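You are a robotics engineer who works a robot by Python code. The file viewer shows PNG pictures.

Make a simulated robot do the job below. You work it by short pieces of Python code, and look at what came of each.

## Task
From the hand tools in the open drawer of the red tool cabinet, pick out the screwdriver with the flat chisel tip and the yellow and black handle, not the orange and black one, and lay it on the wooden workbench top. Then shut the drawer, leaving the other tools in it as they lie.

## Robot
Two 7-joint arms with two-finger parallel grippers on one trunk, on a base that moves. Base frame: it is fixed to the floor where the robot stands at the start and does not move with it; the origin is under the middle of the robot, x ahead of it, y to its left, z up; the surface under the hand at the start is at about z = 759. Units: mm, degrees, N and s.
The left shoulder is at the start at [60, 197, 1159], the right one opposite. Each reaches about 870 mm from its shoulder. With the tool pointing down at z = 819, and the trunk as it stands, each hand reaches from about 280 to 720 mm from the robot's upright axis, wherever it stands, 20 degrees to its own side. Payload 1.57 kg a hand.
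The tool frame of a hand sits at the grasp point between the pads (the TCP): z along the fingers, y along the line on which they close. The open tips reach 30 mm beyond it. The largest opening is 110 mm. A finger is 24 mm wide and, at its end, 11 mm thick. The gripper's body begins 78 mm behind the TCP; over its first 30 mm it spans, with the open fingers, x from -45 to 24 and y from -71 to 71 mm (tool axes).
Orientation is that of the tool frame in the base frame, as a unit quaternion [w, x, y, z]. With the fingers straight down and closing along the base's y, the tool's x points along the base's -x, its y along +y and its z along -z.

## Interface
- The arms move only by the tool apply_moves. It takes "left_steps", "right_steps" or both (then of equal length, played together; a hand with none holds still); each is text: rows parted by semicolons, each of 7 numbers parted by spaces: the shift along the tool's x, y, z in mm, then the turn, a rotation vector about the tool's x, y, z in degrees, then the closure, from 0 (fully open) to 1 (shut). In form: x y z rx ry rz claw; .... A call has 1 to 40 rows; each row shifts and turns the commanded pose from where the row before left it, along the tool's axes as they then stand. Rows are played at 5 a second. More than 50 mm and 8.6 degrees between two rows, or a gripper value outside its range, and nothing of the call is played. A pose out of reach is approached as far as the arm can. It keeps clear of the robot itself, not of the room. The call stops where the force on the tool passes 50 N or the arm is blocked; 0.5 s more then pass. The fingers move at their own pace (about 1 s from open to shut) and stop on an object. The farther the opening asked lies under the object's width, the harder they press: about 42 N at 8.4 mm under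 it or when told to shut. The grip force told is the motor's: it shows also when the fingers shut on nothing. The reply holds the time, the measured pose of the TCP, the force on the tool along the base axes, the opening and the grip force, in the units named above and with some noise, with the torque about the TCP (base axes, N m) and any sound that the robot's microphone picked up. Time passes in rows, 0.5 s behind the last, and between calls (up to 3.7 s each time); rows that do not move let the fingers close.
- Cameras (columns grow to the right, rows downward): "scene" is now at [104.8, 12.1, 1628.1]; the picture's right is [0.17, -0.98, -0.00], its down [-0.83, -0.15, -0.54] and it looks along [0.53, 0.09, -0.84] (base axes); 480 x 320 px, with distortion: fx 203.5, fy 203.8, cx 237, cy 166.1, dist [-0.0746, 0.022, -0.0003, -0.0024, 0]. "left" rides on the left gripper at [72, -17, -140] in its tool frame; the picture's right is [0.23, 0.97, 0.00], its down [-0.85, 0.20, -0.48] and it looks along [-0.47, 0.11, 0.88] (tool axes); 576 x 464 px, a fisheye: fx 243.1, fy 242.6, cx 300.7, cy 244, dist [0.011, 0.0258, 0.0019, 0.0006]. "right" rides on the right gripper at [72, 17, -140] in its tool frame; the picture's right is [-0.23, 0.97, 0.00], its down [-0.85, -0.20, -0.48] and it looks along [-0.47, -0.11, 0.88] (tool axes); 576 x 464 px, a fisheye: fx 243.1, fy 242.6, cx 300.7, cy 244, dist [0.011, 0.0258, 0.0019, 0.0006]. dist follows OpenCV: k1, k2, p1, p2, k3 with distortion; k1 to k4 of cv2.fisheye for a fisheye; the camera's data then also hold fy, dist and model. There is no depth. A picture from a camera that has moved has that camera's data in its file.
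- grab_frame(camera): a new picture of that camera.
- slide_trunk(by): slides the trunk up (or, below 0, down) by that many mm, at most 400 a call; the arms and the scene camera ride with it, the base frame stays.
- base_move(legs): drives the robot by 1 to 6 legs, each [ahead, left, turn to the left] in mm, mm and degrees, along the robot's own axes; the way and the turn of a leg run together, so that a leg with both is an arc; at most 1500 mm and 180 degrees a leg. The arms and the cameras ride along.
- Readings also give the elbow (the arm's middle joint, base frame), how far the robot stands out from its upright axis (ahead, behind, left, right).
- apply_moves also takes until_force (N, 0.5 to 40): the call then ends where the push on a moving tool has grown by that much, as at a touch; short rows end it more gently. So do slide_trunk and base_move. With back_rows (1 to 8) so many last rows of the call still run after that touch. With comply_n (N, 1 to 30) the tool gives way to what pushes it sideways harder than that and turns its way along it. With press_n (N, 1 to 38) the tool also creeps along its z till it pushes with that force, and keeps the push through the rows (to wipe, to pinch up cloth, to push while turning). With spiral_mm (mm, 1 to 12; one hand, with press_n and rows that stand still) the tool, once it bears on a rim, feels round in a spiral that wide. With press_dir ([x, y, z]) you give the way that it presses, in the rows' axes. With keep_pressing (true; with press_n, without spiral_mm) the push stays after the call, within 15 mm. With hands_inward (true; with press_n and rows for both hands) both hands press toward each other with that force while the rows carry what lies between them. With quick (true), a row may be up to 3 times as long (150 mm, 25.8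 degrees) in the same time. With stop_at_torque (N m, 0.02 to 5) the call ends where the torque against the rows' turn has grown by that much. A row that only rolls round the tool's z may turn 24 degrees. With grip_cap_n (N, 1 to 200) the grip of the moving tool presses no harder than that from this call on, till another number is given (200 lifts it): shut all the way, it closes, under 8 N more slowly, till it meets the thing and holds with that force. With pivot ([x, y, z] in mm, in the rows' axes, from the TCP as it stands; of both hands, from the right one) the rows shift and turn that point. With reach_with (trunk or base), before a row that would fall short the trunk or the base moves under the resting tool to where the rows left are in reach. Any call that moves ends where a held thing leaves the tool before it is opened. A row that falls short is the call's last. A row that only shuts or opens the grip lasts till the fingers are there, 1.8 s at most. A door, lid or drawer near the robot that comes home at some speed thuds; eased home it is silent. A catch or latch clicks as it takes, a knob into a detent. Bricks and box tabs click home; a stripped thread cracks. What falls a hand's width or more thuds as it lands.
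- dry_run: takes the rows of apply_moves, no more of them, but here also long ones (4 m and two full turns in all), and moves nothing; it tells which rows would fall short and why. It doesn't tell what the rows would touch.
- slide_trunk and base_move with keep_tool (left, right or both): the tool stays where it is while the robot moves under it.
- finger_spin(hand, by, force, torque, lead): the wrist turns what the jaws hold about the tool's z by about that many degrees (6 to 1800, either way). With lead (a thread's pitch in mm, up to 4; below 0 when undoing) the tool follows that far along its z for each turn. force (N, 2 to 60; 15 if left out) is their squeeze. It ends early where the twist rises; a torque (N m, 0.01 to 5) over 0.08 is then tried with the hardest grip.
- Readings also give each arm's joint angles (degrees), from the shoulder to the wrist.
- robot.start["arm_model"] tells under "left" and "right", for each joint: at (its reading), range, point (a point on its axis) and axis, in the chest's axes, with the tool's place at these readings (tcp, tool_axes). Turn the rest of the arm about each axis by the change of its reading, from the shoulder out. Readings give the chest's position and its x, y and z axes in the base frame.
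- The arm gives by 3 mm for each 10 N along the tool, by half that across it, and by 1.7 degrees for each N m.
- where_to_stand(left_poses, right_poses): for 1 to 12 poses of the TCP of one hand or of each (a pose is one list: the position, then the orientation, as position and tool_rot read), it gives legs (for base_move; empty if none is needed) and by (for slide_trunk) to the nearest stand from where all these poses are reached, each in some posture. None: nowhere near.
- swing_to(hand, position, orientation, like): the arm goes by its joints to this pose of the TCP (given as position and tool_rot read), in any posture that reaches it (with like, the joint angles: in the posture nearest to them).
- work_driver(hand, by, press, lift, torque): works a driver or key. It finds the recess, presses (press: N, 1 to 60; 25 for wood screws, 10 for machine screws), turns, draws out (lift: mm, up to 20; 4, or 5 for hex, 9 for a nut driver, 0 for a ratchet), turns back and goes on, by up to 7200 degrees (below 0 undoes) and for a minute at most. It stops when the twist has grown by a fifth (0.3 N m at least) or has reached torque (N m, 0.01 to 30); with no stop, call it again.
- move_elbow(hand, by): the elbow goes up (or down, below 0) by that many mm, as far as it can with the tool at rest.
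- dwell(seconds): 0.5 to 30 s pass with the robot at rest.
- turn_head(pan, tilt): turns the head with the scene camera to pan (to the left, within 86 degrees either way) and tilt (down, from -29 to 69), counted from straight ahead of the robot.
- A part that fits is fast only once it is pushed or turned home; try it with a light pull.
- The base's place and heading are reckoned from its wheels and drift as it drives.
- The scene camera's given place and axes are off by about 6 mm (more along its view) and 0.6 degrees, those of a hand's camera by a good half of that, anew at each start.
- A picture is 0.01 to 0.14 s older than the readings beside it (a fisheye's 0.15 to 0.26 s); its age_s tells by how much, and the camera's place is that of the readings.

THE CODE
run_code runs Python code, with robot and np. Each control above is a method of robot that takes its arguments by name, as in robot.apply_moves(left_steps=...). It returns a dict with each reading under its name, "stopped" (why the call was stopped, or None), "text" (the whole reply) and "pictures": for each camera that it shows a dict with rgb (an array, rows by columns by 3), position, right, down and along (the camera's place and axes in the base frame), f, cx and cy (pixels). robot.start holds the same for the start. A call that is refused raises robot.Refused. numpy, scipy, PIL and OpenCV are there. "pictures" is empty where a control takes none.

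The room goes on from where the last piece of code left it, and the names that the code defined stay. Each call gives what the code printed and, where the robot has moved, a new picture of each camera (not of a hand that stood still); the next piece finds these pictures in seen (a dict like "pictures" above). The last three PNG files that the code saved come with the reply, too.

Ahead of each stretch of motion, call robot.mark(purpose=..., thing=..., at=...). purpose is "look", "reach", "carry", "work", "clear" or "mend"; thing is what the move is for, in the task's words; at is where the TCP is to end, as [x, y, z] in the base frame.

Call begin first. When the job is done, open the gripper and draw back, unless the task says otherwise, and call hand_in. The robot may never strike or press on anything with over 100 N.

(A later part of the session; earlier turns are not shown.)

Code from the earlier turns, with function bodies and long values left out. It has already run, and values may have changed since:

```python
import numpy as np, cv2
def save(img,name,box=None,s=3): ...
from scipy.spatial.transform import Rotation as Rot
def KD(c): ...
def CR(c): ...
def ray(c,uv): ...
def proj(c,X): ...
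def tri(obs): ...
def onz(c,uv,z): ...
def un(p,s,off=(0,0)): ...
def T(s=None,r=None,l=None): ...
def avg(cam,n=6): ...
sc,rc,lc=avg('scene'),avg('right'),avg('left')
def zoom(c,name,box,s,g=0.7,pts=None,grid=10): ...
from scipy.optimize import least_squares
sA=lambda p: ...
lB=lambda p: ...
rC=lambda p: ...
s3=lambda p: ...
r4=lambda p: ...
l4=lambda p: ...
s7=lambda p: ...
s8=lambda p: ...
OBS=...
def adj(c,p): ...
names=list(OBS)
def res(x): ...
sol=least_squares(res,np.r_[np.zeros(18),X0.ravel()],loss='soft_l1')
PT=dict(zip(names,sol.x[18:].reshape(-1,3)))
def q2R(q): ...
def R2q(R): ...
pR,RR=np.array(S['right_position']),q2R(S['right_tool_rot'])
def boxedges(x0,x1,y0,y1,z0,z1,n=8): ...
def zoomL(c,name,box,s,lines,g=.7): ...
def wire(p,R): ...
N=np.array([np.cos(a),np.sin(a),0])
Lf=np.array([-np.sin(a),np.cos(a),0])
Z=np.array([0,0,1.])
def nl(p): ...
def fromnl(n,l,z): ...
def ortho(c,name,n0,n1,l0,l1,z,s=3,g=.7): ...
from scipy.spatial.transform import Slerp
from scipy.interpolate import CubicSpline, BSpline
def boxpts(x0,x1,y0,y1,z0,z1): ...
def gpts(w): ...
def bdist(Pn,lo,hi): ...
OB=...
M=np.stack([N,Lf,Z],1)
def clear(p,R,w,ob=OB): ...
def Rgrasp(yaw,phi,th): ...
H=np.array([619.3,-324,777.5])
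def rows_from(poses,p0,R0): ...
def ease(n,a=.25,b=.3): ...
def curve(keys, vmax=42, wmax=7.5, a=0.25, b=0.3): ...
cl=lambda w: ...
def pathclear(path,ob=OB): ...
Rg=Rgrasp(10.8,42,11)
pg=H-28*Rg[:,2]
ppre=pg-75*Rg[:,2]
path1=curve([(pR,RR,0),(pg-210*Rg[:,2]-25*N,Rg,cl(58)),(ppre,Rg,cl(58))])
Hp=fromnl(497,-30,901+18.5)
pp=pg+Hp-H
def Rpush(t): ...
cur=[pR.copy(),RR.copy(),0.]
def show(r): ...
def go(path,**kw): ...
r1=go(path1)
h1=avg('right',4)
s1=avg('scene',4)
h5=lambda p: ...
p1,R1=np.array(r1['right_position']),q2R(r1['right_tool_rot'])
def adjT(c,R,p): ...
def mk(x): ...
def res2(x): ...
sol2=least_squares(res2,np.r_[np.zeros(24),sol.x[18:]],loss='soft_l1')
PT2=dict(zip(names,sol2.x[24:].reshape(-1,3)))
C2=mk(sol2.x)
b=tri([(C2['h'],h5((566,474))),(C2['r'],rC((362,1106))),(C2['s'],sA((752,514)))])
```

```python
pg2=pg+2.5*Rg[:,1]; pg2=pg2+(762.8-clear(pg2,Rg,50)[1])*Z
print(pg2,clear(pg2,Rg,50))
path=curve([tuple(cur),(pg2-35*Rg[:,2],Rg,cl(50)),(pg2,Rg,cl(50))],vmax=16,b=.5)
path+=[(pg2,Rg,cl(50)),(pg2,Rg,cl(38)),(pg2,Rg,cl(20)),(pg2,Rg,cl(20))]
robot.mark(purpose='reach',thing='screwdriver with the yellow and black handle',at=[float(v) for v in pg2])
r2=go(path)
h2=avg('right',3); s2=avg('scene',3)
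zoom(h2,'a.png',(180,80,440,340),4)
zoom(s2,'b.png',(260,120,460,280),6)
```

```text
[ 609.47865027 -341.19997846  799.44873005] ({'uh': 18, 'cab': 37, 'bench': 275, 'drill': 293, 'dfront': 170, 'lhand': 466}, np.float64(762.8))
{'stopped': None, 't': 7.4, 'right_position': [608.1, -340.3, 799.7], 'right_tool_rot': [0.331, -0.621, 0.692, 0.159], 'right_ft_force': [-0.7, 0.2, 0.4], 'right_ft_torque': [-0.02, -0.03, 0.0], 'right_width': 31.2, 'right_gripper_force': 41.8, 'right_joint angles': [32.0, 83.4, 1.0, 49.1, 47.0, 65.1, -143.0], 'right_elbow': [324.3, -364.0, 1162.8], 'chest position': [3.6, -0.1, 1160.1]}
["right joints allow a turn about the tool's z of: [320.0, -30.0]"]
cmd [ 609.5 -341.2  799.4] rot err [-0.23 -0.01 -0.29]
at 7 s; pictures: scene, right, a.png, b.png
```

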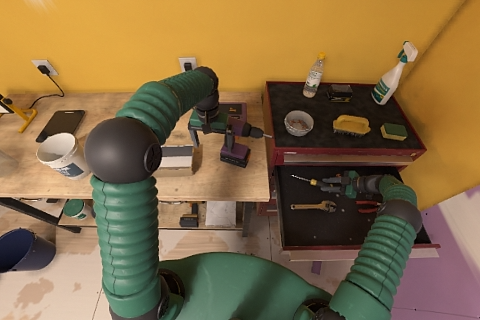

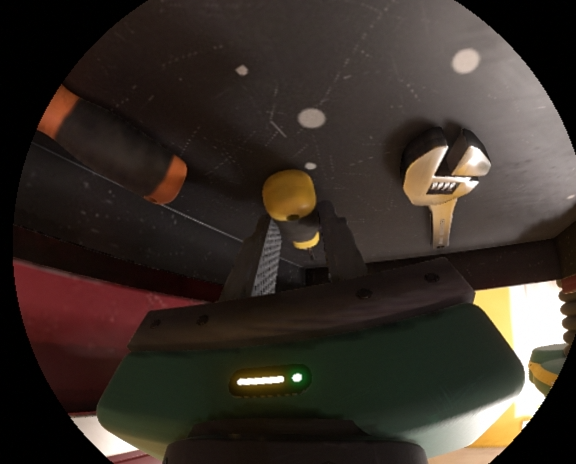

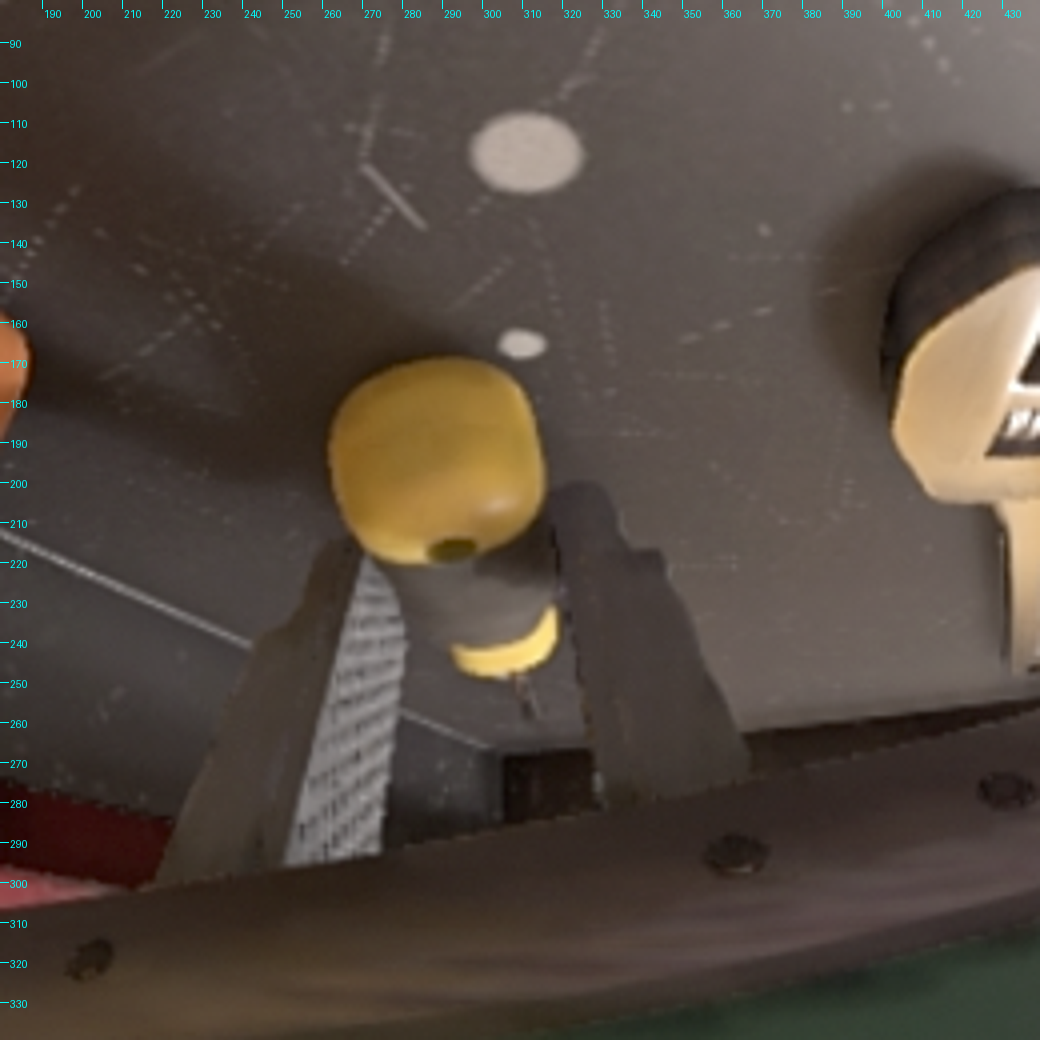

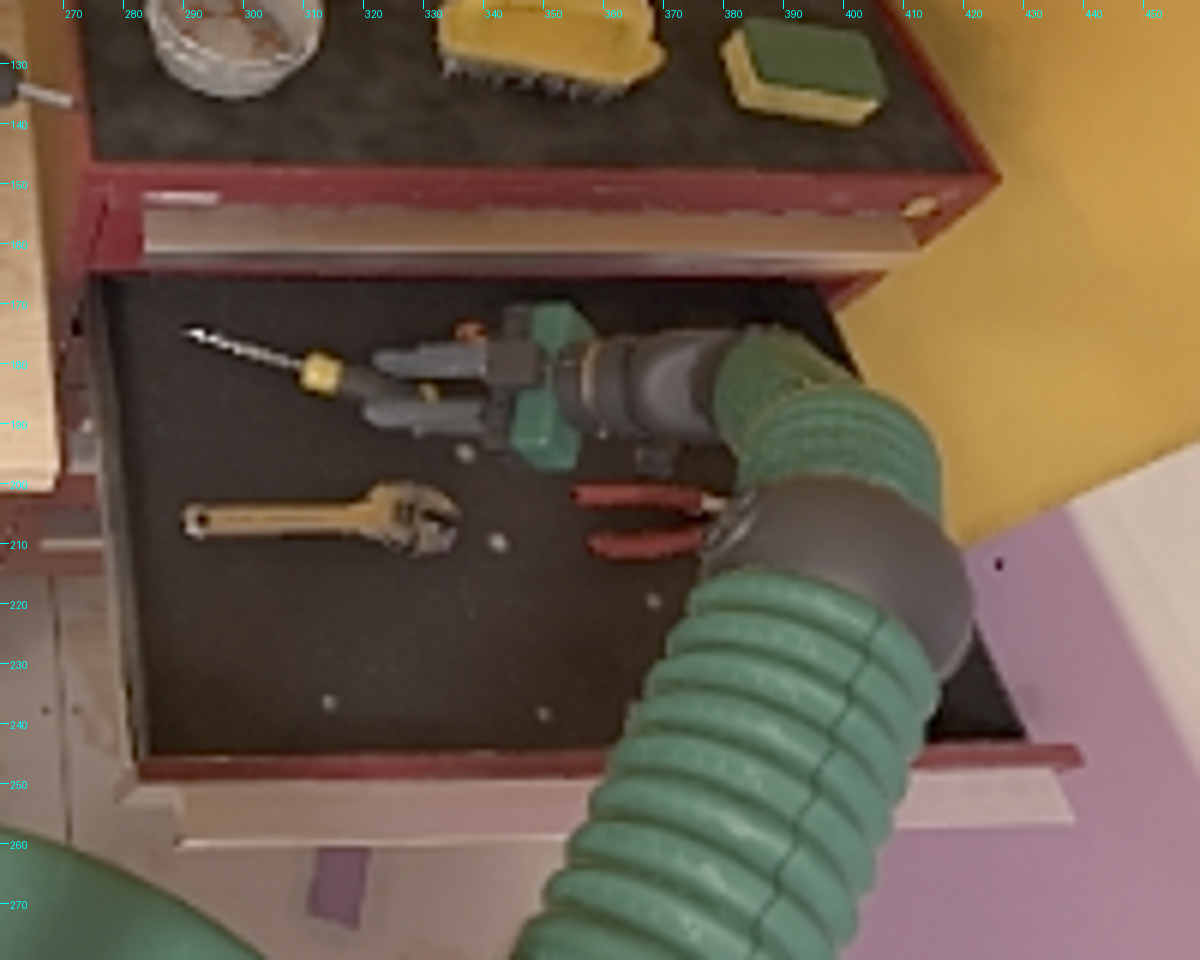

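```python
sd=np.array([Rg.T@(q-pg2) for q in np.linspace([608,-374,778],[648,-163,766],30)]); sr=np.where(np.arange(30)<16,19,4)
def sdclear(path): return {k:round(min(min(bdist((M.T@(p+R@q))[None],*v)-r for q,r in zip(sd,sr)) for p,R,c in path)) for k,v in {**OB,'side':([260,-206,750],[650,-186,822]),'box':([525,175,901],[630,450,965])}.items()}
g=cur[2]; H2=pg2+28*Rg[:,2]; print(nl(H2))
off=lambda n,l,z:(pg2+fromnl(n,l,z),Rg,g)
dn,dl=497-nl(H2)[0],-30-nl(H2)[1]; dz=901.5-760
path=curve([tuple(cur),off(-15,-8,40),off(-80,-10,115),off(-82,25,205),off(dn-12,dl-110,205),off(dn,dl,200),off(dn,dl,dz+12)],vmax=40)
print(pathclear(path),sdclear(path))
d=robot.dry_run(right_steps=rows_from(path,cur[0],cur[1]))['text'];print(d)
sc_=sdclear(path)
if d.startswith('every') and sc_['uh']>20 and sc_['side']>20:
    robot.mark(purpose='carry',thing='screwdriver with the yellow and black handle',at=[float(v) for v in off(dn,dl,dz)[0]])
    r3=go(path)
    h3=avg('right',3); s3_=avg('scene',3); l3=avg('left',3)
    zoom(h3,'a.png',(180,80,440,340),4)
    zoom(s3_,'b.png',(160,100,360,260),6)
    zoom(l3,'c.png',(140,70,400,260),5)
```

```text
[ 554.7 -421.4  779. ]
({'uh': 17, 'cab': 47, 'bench': 18, 'drill': 40, 'dfront': 152, 'lhand': 57}, np.float64(771.2), 20) {'uh': 50, 'cab': 34, 'bench': 5, 'drill': 4, 'dfront': 195, 'lhand': 55, 'side': 59, 'box': 48}
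every row is in reach
{'stopped': None, 't': 12.5, 'right_position': [486.0, 36.9, 953.0], 'right_tool_rot': [0.331, -0.62, 0.694, 0.157], 'right_ft_force': [-0.5, 0.1, -1.2], 'right_ft_torque': [-0.03, 0.01, -0.01], 'right_width': 31.1, 'right_gripper_force': 41.8, 'right_joint angles': [9.5, 37.1, 25.5, 120.5, 87.6, 20.8, -158.4], 'right_elbow': [271.9, -216.5, 1389.0], 'chest position': [1.4, 0.4, 1159.2]}
["right joints allow a turn about the tool's z of: [330.0, -160.0]"]
cmd [487.6  35.2 952.9] rot err [ 0.    0.19 -0.14]
at 13 s; pictures: scene, right, a.png, b.png, c.png
```

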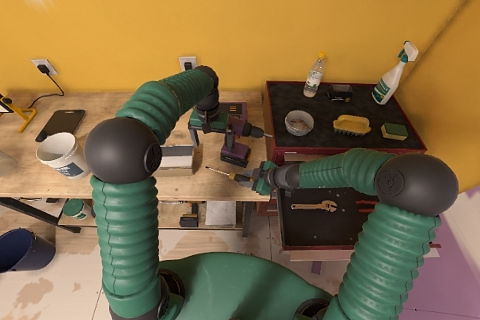

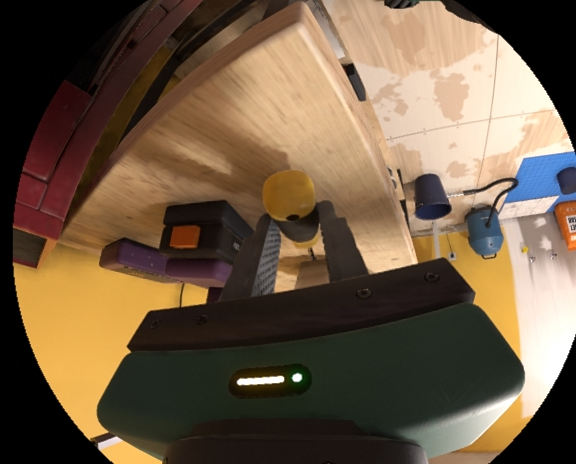

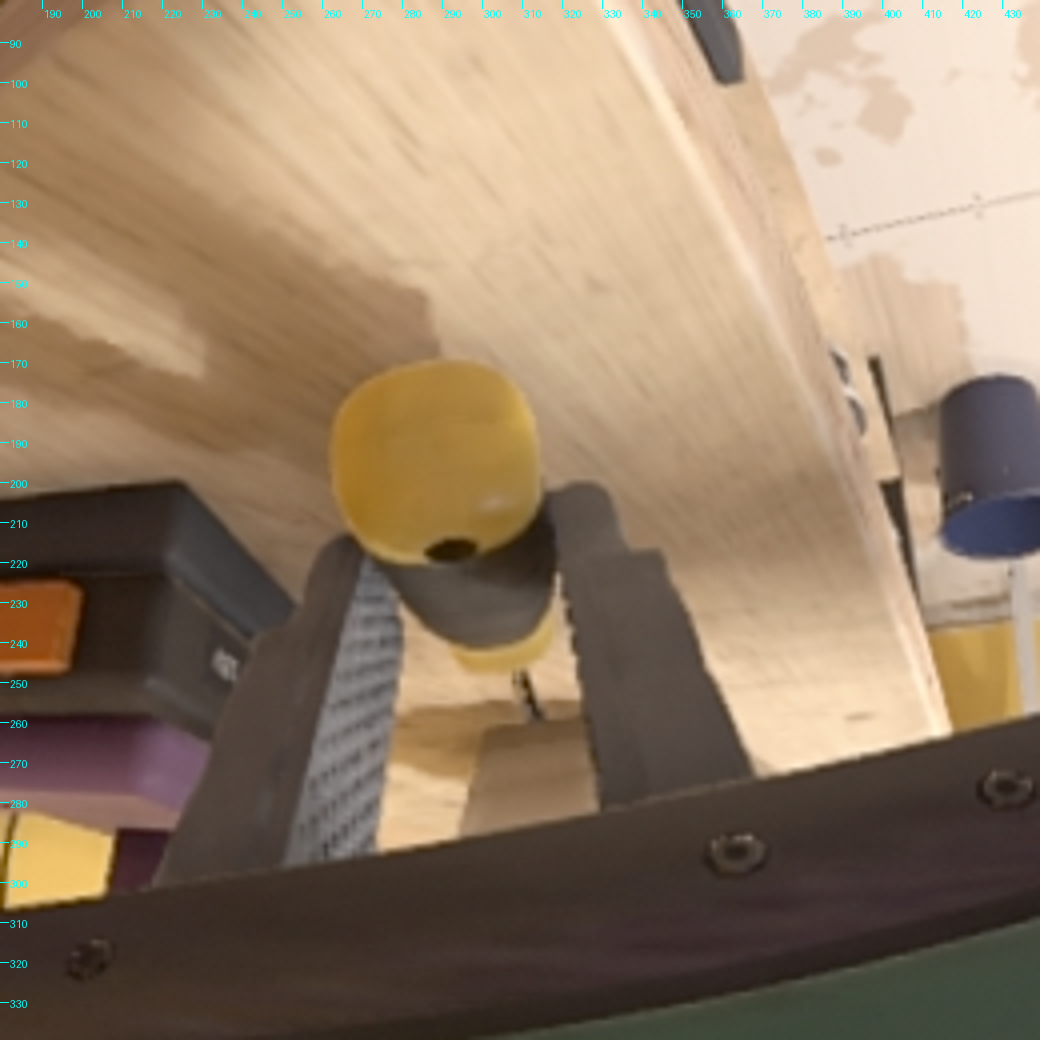

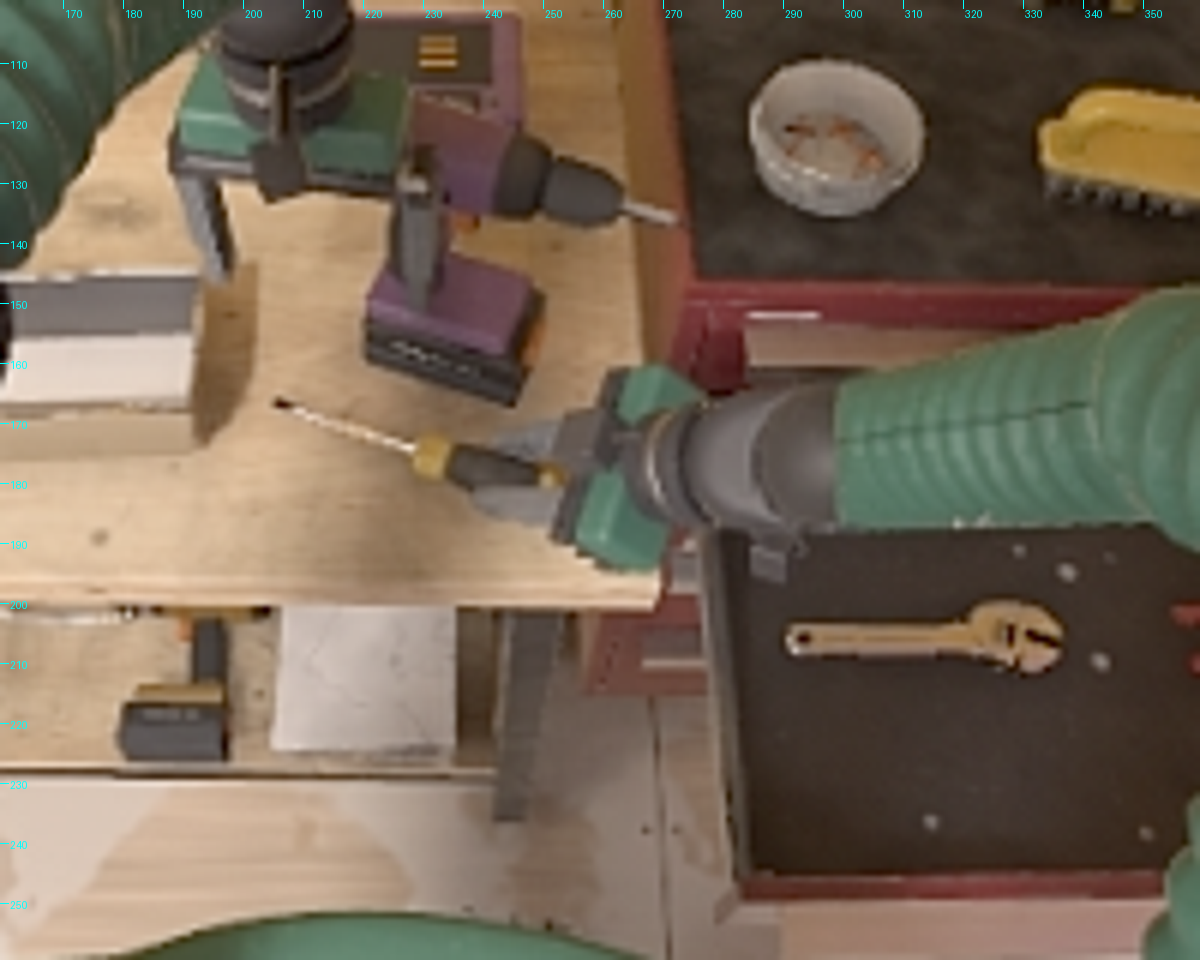

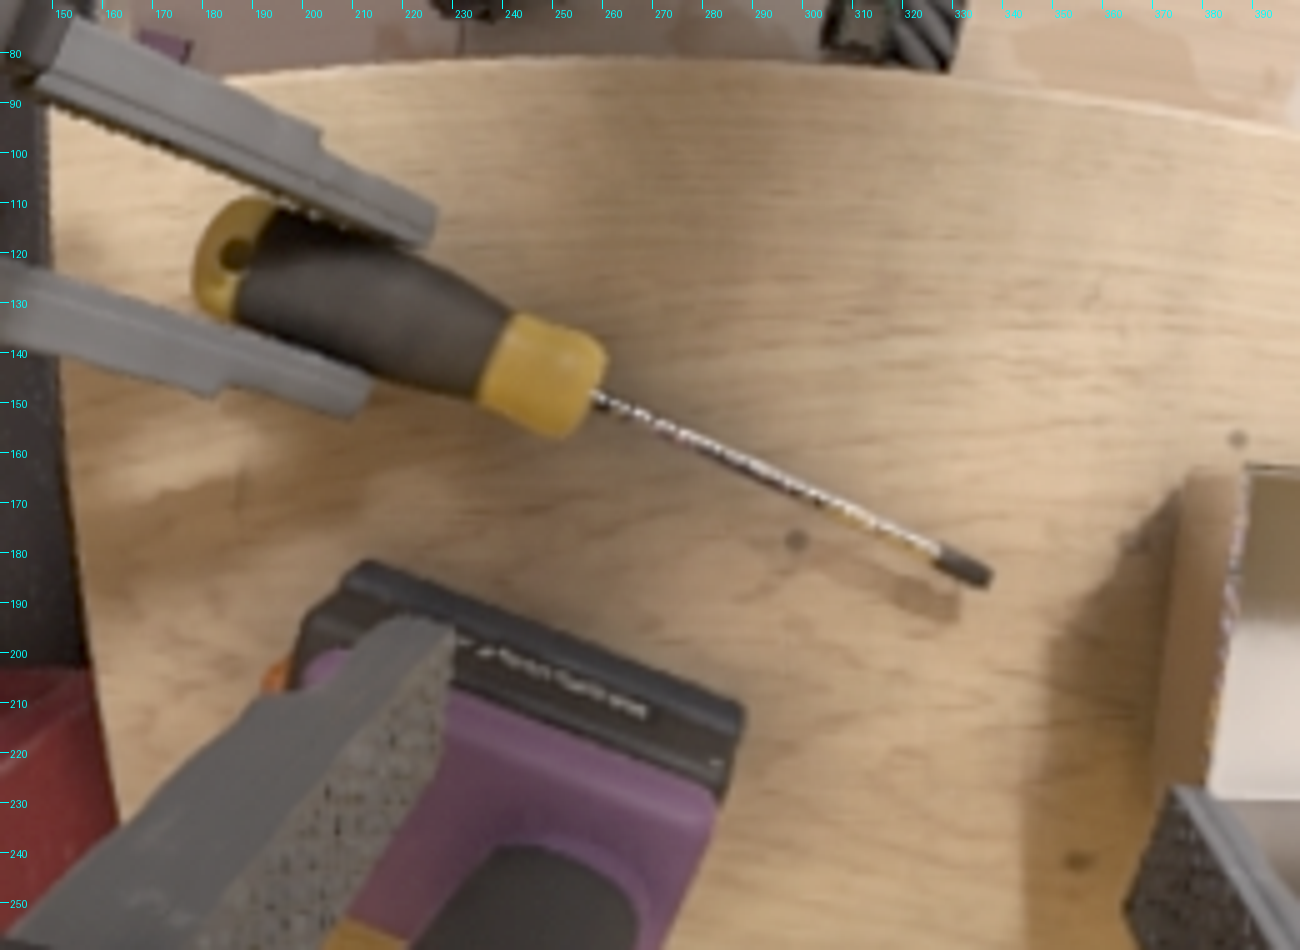

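```python
p0=cur[0].copy()
robot.mark(purpose='carry',thing='screwdriver with the yellow and black handle',at=[float(v) for v in p0-12*Z])
r4_=go([(p0-d*Z,Rg,g) for d in(3,6,8,10,11.5,13,14.5,16,17.5,19,20.5)],until_force=2.5)
h4=avg('right',3); l4_=avg('left',3)
zoom(h4,'a.png',(180,80,440,340),4)
zoom(l4_,'c.png',(140,70,400,260),5)
```

```text
{'stopped': "stopped in row 7 (right hand): the force on the tool changed by as much as was asked; the commanded pose now lies on the row's line, as far along as the tool got", 't': 14.4, 'right_position': [486.0, 34.4, 941.2], 'right_tool_rot': [0.331, -0.62, 0.694, 0.157], 'right_ft_force': [0.0, -0.2, 1.2], 'right_ft_torque': [-0.07, 0.02, -0.02], 'right_width': 31.1, 'right_gripper_force': 42.2, 'right_joint angles': [9.8, 39.1, 25.9, 120.5, 91.5, 20.2, -163.5], 'right_elbow': [278.2, -220.2, 1381.1], 'chest position': [1.4, 0.4, 1159.1]}
["right joints allow a turn about the tool's z of: [330.0, -10.0]", "stopped in row 7 (right hand): the force on the tool changed by as much as was asked; the commanded pose now lies on the row's line, as far along as the tool got"]
cmd [486.   34.4 941.2] rot err [0. 0. 0.]
at 14 s; pictures: scene, right, a.png, c.png
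```

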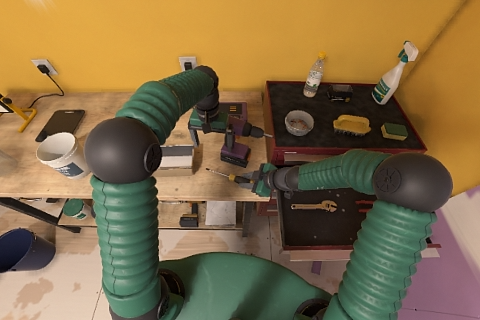

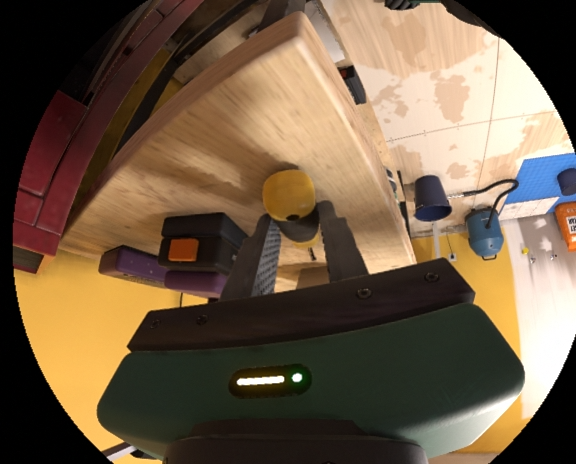

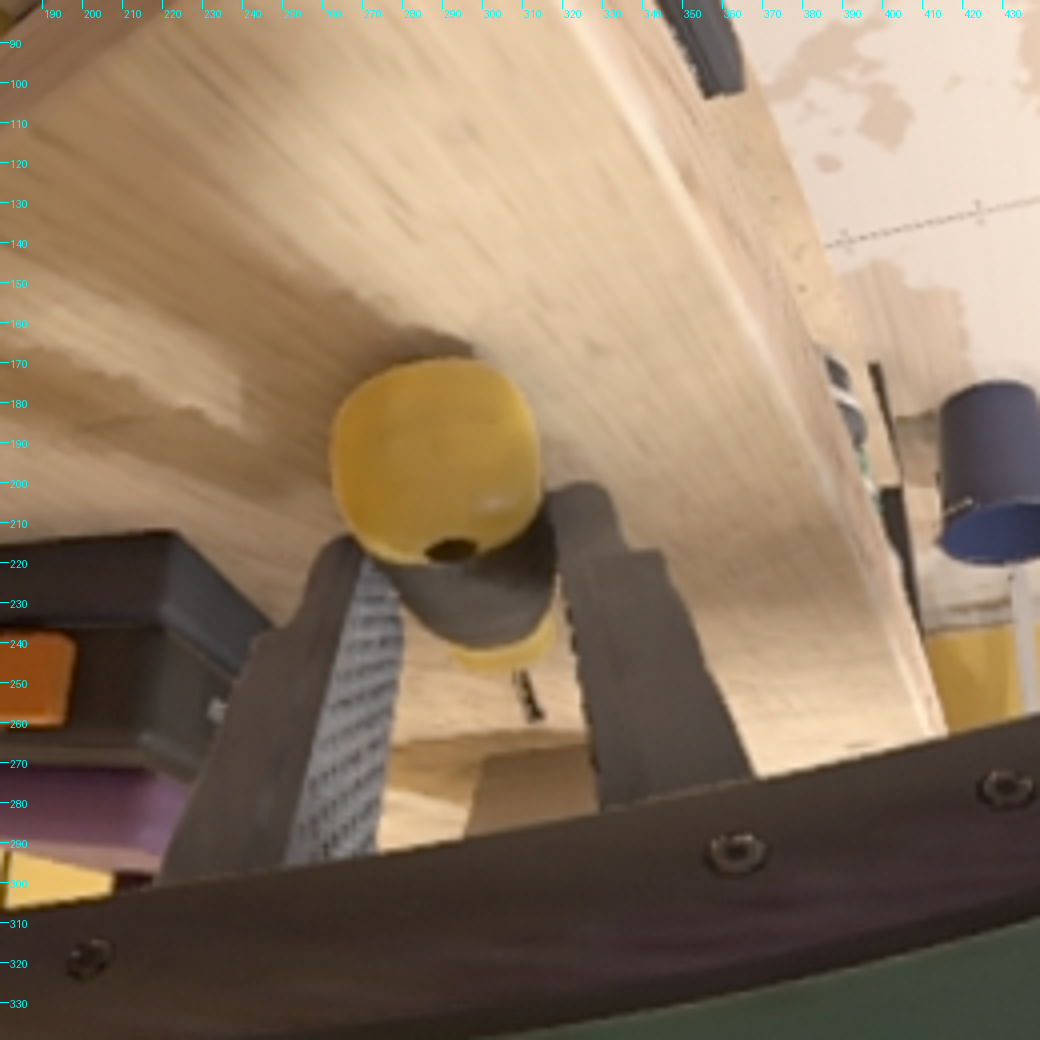

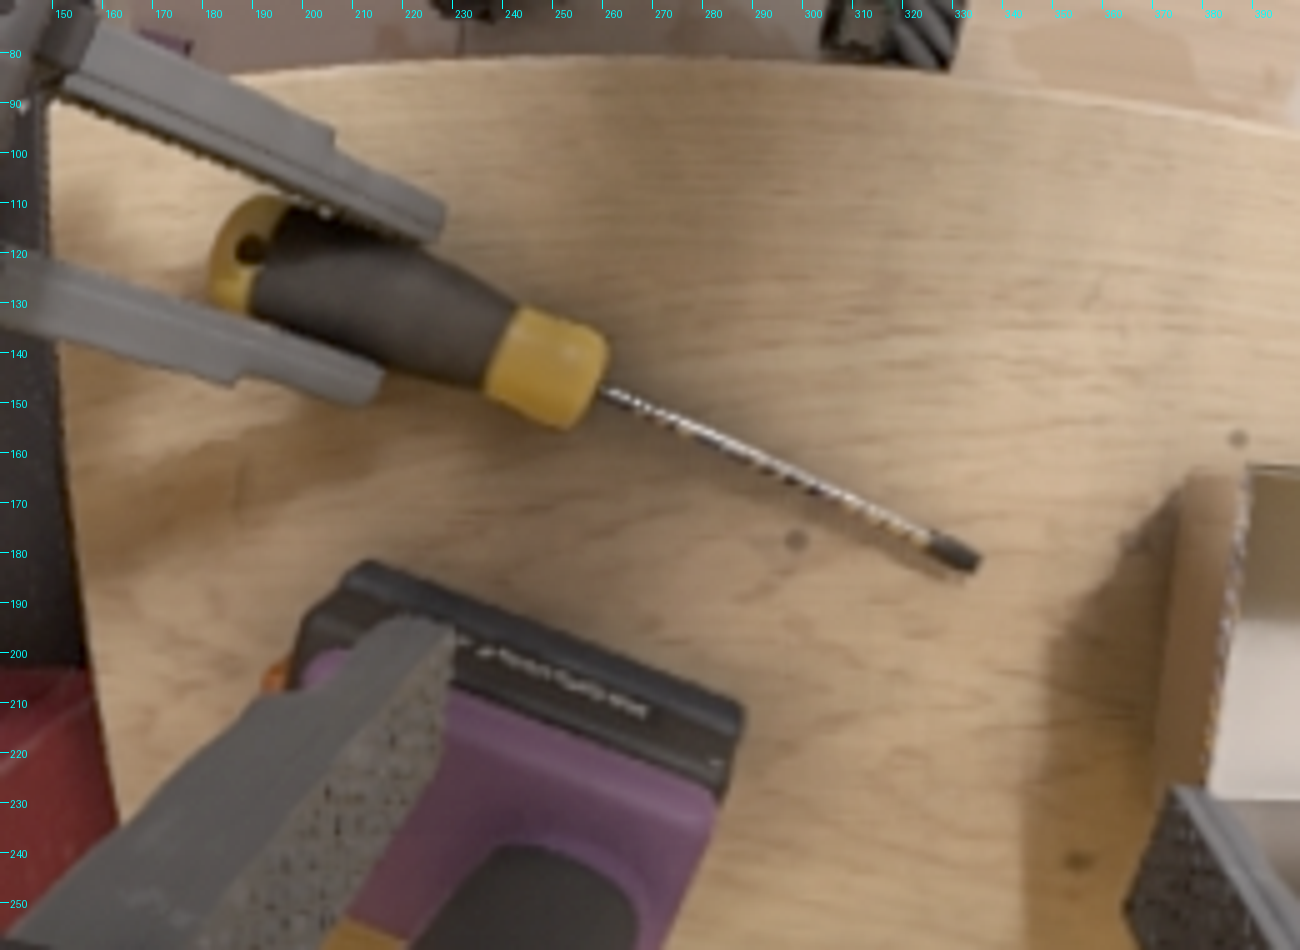

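```python
cur[:]=[np.array([p0[0],p0[1],941.0]),Rg,g]
pc=cur[0].copy(); o=cl(50)
Rp=Rpush(35); CP=np.array([-12,0,30.])
def push(n,z=812,l=-503): return fromnl(n,l,z)-Rp@CP
def mid(f): return Slerp([0,1],Rot.from_matrix([Rg,Rp]))(f).as_matrix()
rel=[(pc,Rg,cl(36)),(pc+.5*Z,Rg,o),(pc+1*Z,Rg,o)]
pb=pc-50*Rg[:,2]+25*Z
back=curve([rel[-1],(pb,Rg,o)],vmax=22,a=.5,b=0)
way=curve([back[-1],(pb+fromnl(-40,-90,30),Rg,o),(fromnl(360,-420,1000),mid(.45),o),(push(175,915),Rp,o),(push(178,812),Rp,o),(push(196,812),Rp,o)],vmax=44,a=.08)
for p,R,c in (back+way)[::2]: print(nl(p),clear(p,R,50),np.linalg.norm(p-243*R[:,2]-[60,-197,1159]).round())
full=rel+back+way+[(push(400),Rp,o),(push(595),Rp,o)]
print(len(full),robot.dry_run(right_steps=rows_from(full,cur[0],cur[1]))['text'])
print(clear(push(590),Rp,50))
```

```text
[484.6 -49.5 949. ] ({'uh': 127, 'cab': 118, 'bench': 11, 'drill': 30, 'dfront': 188, 'lhand': 61}, np.float64(912.4)) 371.0
[474.  -66.4 984.2] ({'uh': 147, 'cab': 129, 'bench': 47, 'drill': 40, 'dfront': 210, 'lhand': 75}, np.float64(947.5)) 359.0
[ 459.8  -95.  1008.4] ({'uh': 146, 'cab': 134, 'bench': 71, 'drill': 54, 'dfront': 223, 'lhand': 84}, np.float64(971.8)) 347.0
[ 429.6 -175.3 1021. ] ({'uh': 137, 'cab': 152, 'bench': 89, 'drill': 89, 'dfront': 216, 'lhand': 154}, np.float64(984.7)) 327.0
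[ 403.8 -258.2 1019.8] ({'uh': 159, 'cab': 175, 'bench': 133, 'drill': 161, 'dfront': 198, 'lhand': 234}, np.float64(984.4)) 324.0
[ 377.6 -340.2 1009. ] ({'uh': 178, 'cab': 199, 'bench': 191, 'drill': 246, 'dfront': 178, 'lhand': 316}, np.float64(974.6)) 332.0
[ 331.  -410.8  991.8] ({'uh': 218, 'cab': 247, 'bench': 259, 'drill': 323, 'dfront': 144, 'lhand': 397}, np.float64(958.4)) 331.0
[ 262.4 -458.   969. ] ({'uh': 288, 'cab': 320, 'bench': 322, 'drill': 399, 'dfront': 111, 'lhand': 467}, np.float64(936.7)) 314.0
[ 187.5 -487.6  937.3] ({'uh': 369, 'cab': 403, 'bench': 383, 'drill': 470, 'dfront': 81, 'lhand': 531}, np.float64(905.6)) 301.0
[ 149.7 -503.   875.3] ({'uh': 414, 'cab': 445, 'bench': 417, 'drill': 509, 'dfront': 47, 'lhand': 566}, np.float64(843.8)) 311.0
[ 163.  -503.   831.4] ({'uh': 408, 'cab': 432, 'bench': 412, 'drill': 505, 'dfront': 22, 'lhand': 567}, np.float64(799.9)) 325.0
27 every row is in reach
({'uh': 33, 'cab': 37, 'bench': 302, 'drill': 306, 'dfront': 149, 'lhand': 450}, np.float64(798.2))
at 14 s; pictures: scene
```

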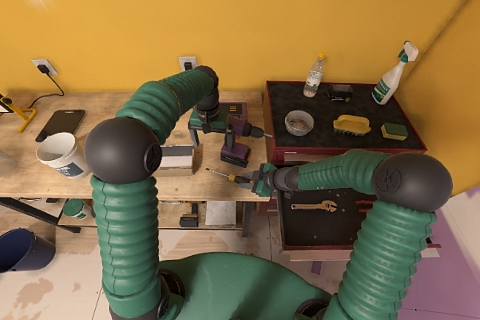

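```python
back=curve([rel[-1],(pb,Rg,o)],vmax=24,a=.5,b=.2)
robot.mark(purpose='clear',thing='screwdriver with the yellow and black handle',at=[float(v) for v in pb])
r5=go(rel+back)
if not r5['stopped']:
    way=curve([tuple(cur),(pb+fromnl(-40,-90,30),Rg,o),(fromnl(360,-420,1000),mid(.45),o),(push(175,915),Rp,o),(push(178,812),Rp,o),(push(196,812),Rp,o)],vmax=44,a=.15)
    robot.mark(purpose='reach',thing='drawer',at=[float(v) for v in push(196)])
    r6=go(way)
h6=avg('right',3); s6=avg('scene',3); l6=avg('left',3)
zoom(s6,'b.png',(180,110,460,310),5)
zoom(l6,'c.png',(0,50,400,280),3)
```

```text
{'stopped': None, 't': 16.8, 'right_position': [472.1, 5.1, 1002.6], 'right_tool_rot': [0.33, -0.621, 0.693, 0.158], 'right_ft_force': [-0.6, 1.2, 0.9], 'right_ft_torque': [0.02, 0.0, -0.01], 'right_width': 50.3, 'right_gripper_force': 0.0, 'right_joint angles': [12.0, 25.8, 22.8, 125.0, 75.5, 27.7, -144.9], 'right_elbow': [223.5, -217.6, 1424.5], 'chest position': [1.1, 0.3, 1159.2]}
["right joints allow a turn about the tool's z of: [320.0, -160.0]"]
cmd [ 474.4    3.7 1002.5] rot err [-0.2   0.18 -0.24]
{'stopped': None, 't': 21.8, 'right_position': [248.4, -466.1, 828.8], 'right_tool_rot': [0.3, -0.077, 0.951, 0.025], 'right_ft_force': [0.7, -0.3, 0.4], 'right_ft_torque': [0.02, 0.01, 0.01], 'right_width': 50.3, 'right_gripper_force': 0.0, 'right_joint angles': [104.8, 52.7, 24.7, 130.8, 74.5, 15.9, -172.3], 'right_elbow': [7.8, -460.8, 1320.9], 'chest position': [0.7, -2.5, 1158.0]}
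["right joints allow a turn about the tool's z of: [350.0, -130.0]"]
cmd [ 250.1 -468.   829.7] rot err [ 0.09 -0.02  0.26]
at 22 s; pictures: scene, right, b.png, c.png
```

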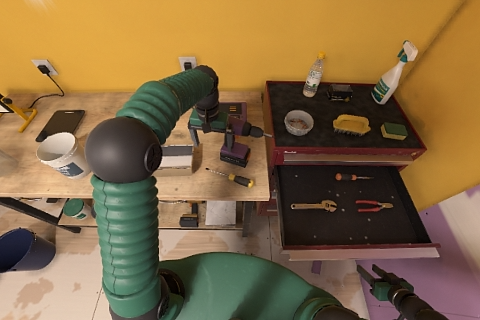

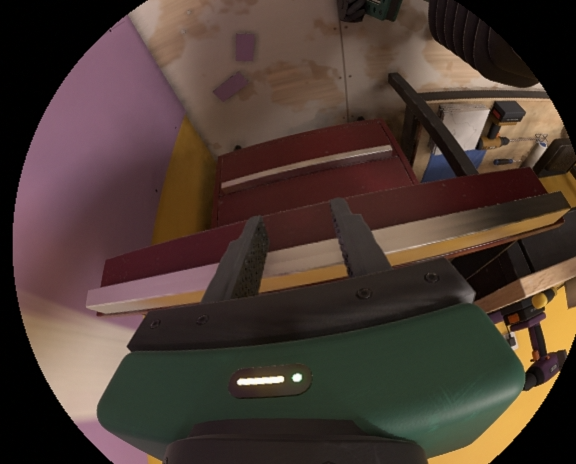

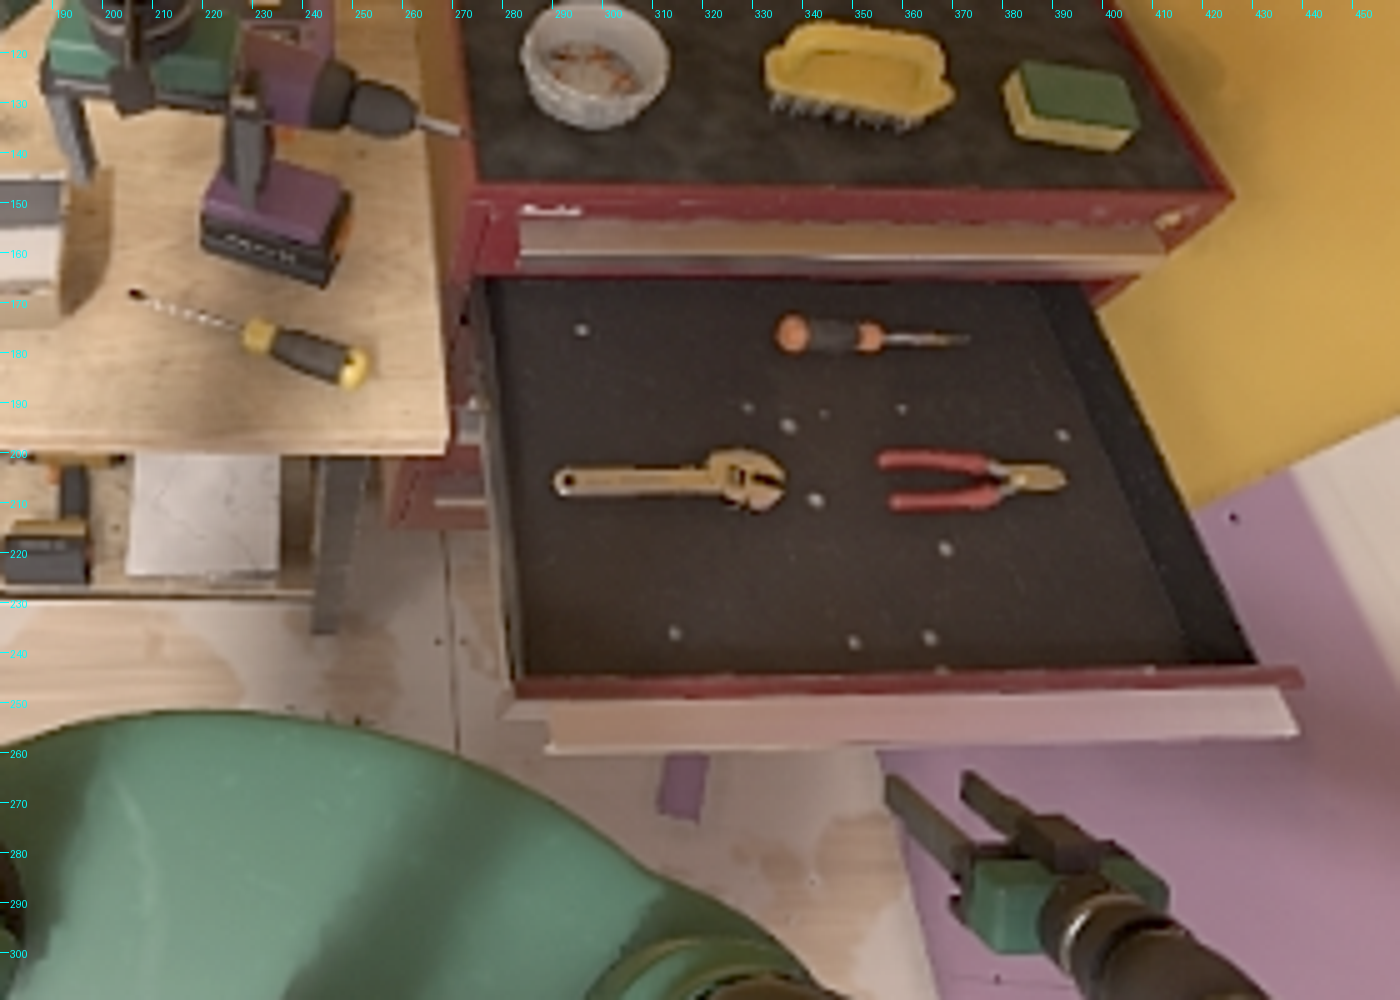

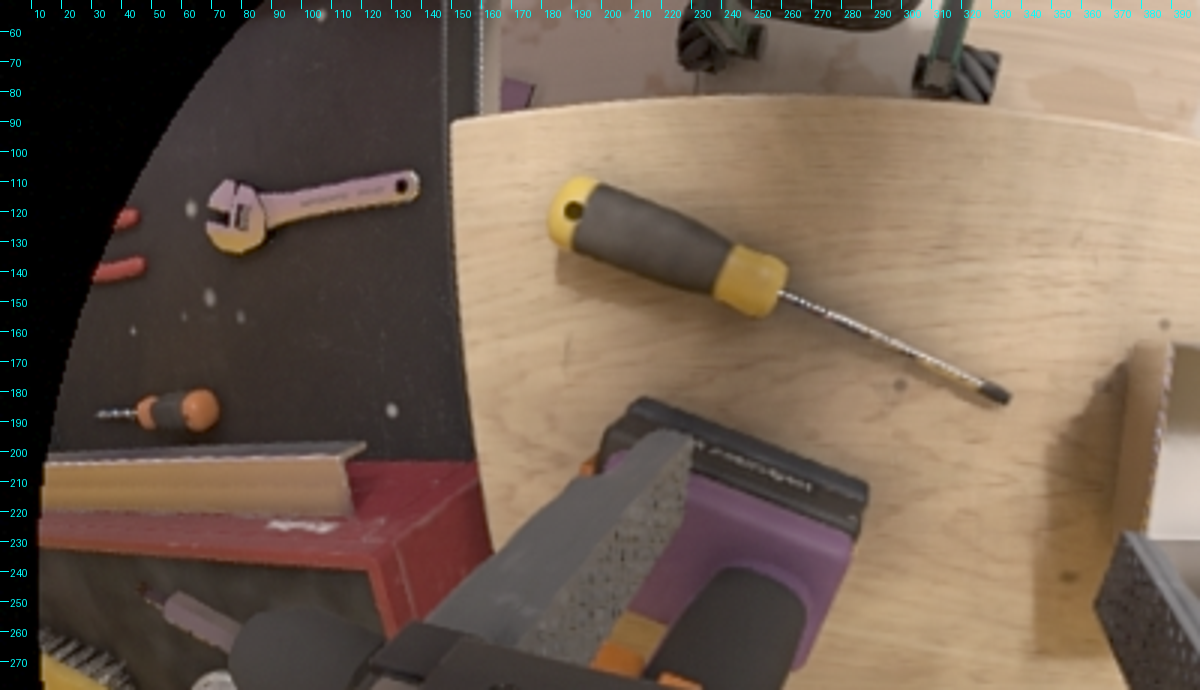

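```python
zoomL(h6,'a.png',(70,150,576,330),3,[(c,np.linspace(fromnl(212,-801,z),fromnl(212,-205,z),40)) for c,z in(('lime',801),('cyan',825))])
def ramp(d,vmax,a,b):
    m=2
    while np.diff(np.r_[0,ease(m,a,b)]).max()*d>vmax:m+=1
    return ease(m,a,b)*d
steps=[2,4,4,4,4,5,7,9,12,15]+[18]*14+[16,13,10,8,6,4,2]
ns=196+np.cumsum(steps);print(ns,len(ns))
pth=[(push(n),Rp,o) for n in ns]
print(robot.dry_run(right_steps=rows_from(pth,cur[0],cur[1]))['text'])
```

```text
[198 202 206 210 214 219 226 235 247 262 280 298 316 334 352 370 388 406
 424 442 460 478 496 514 530 543 553 561 567 571 573] 31
every row is in reach
at 22 s; pictures: scene, a.png
```

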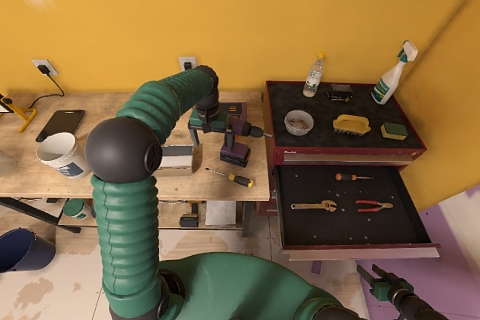

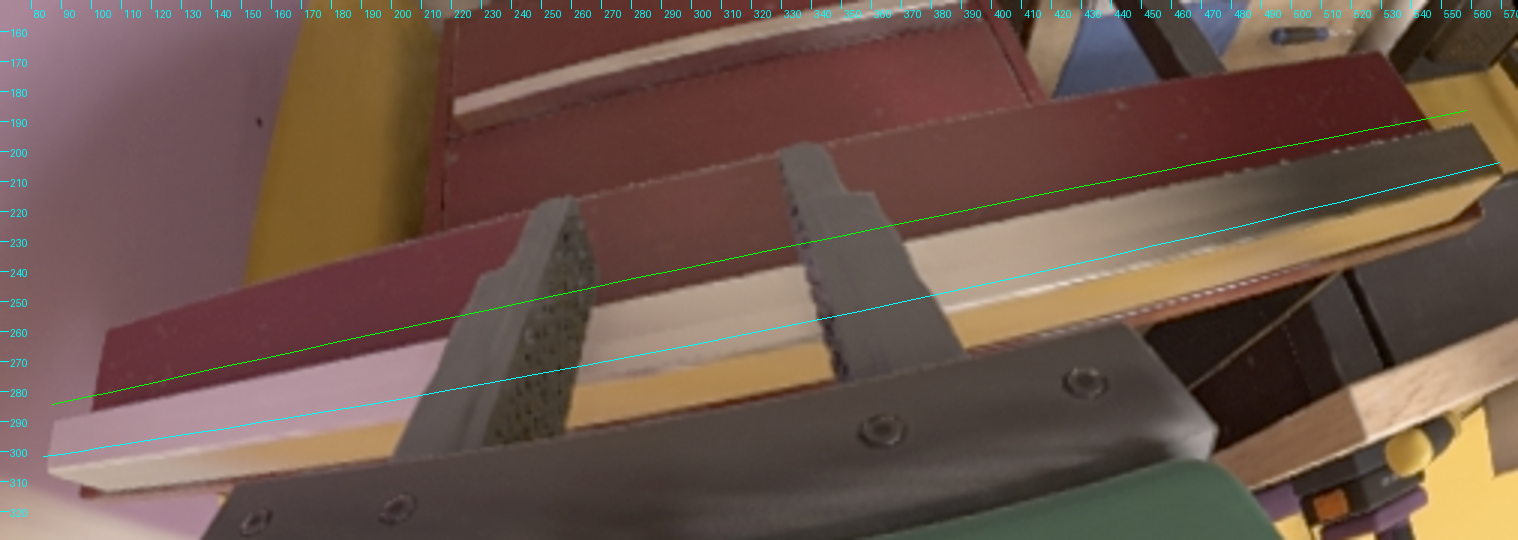

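```python
pth=[(push(n,min(816,812+1.4*(i+1))),Rp,o) for i,n in enumerate(ns)]
robot.mark(purpose='work',thing='drawer',at=[float(v) for v in push(588,816)])
r7=go(pth)
print('contact point',nl(np.array(r7['right_position'])+q2R(r7['right_tool_rot'])@CP))
s7_=avg('scene',3); l7=avg('left',3)
zoom(s7_,'b.png',(240,110,440,240),6)
zoom(l7,'c.png',(0,110,200,260),6)
```

```text
{'stopped': None, 't': 28.3, 'right_position': [619.6, -405.0, 833.5], 'right_tool_rot': [0.299, -0.078, 0.951, 0.026], 'right_ft_force': [-3.2, -1.8, -0.4], 'right_ft_torque': [-0.01, 0.08, 0.02], 'right_width': 50.2, 'right_gripper_force': 0.1, 'right_joint angles': [36.8, 61.4, 11.4, 88.1, 71.2, 13.9, -110.7], 'right_elbow': [295.2, -364.0, 1277.6], 'chest position': [3.3, -1.0, 1158.2]}
["right joints allow a turn about the tool's z of: [290.0, -180.0]"]
cmd [ 621.8 -405.4  833.7] rot err [-0.06  0.08  0.19]
contact point [ 570.8 -502.2  815.8]
at 28 s; pictures: scene, right, b.png, c.png
```

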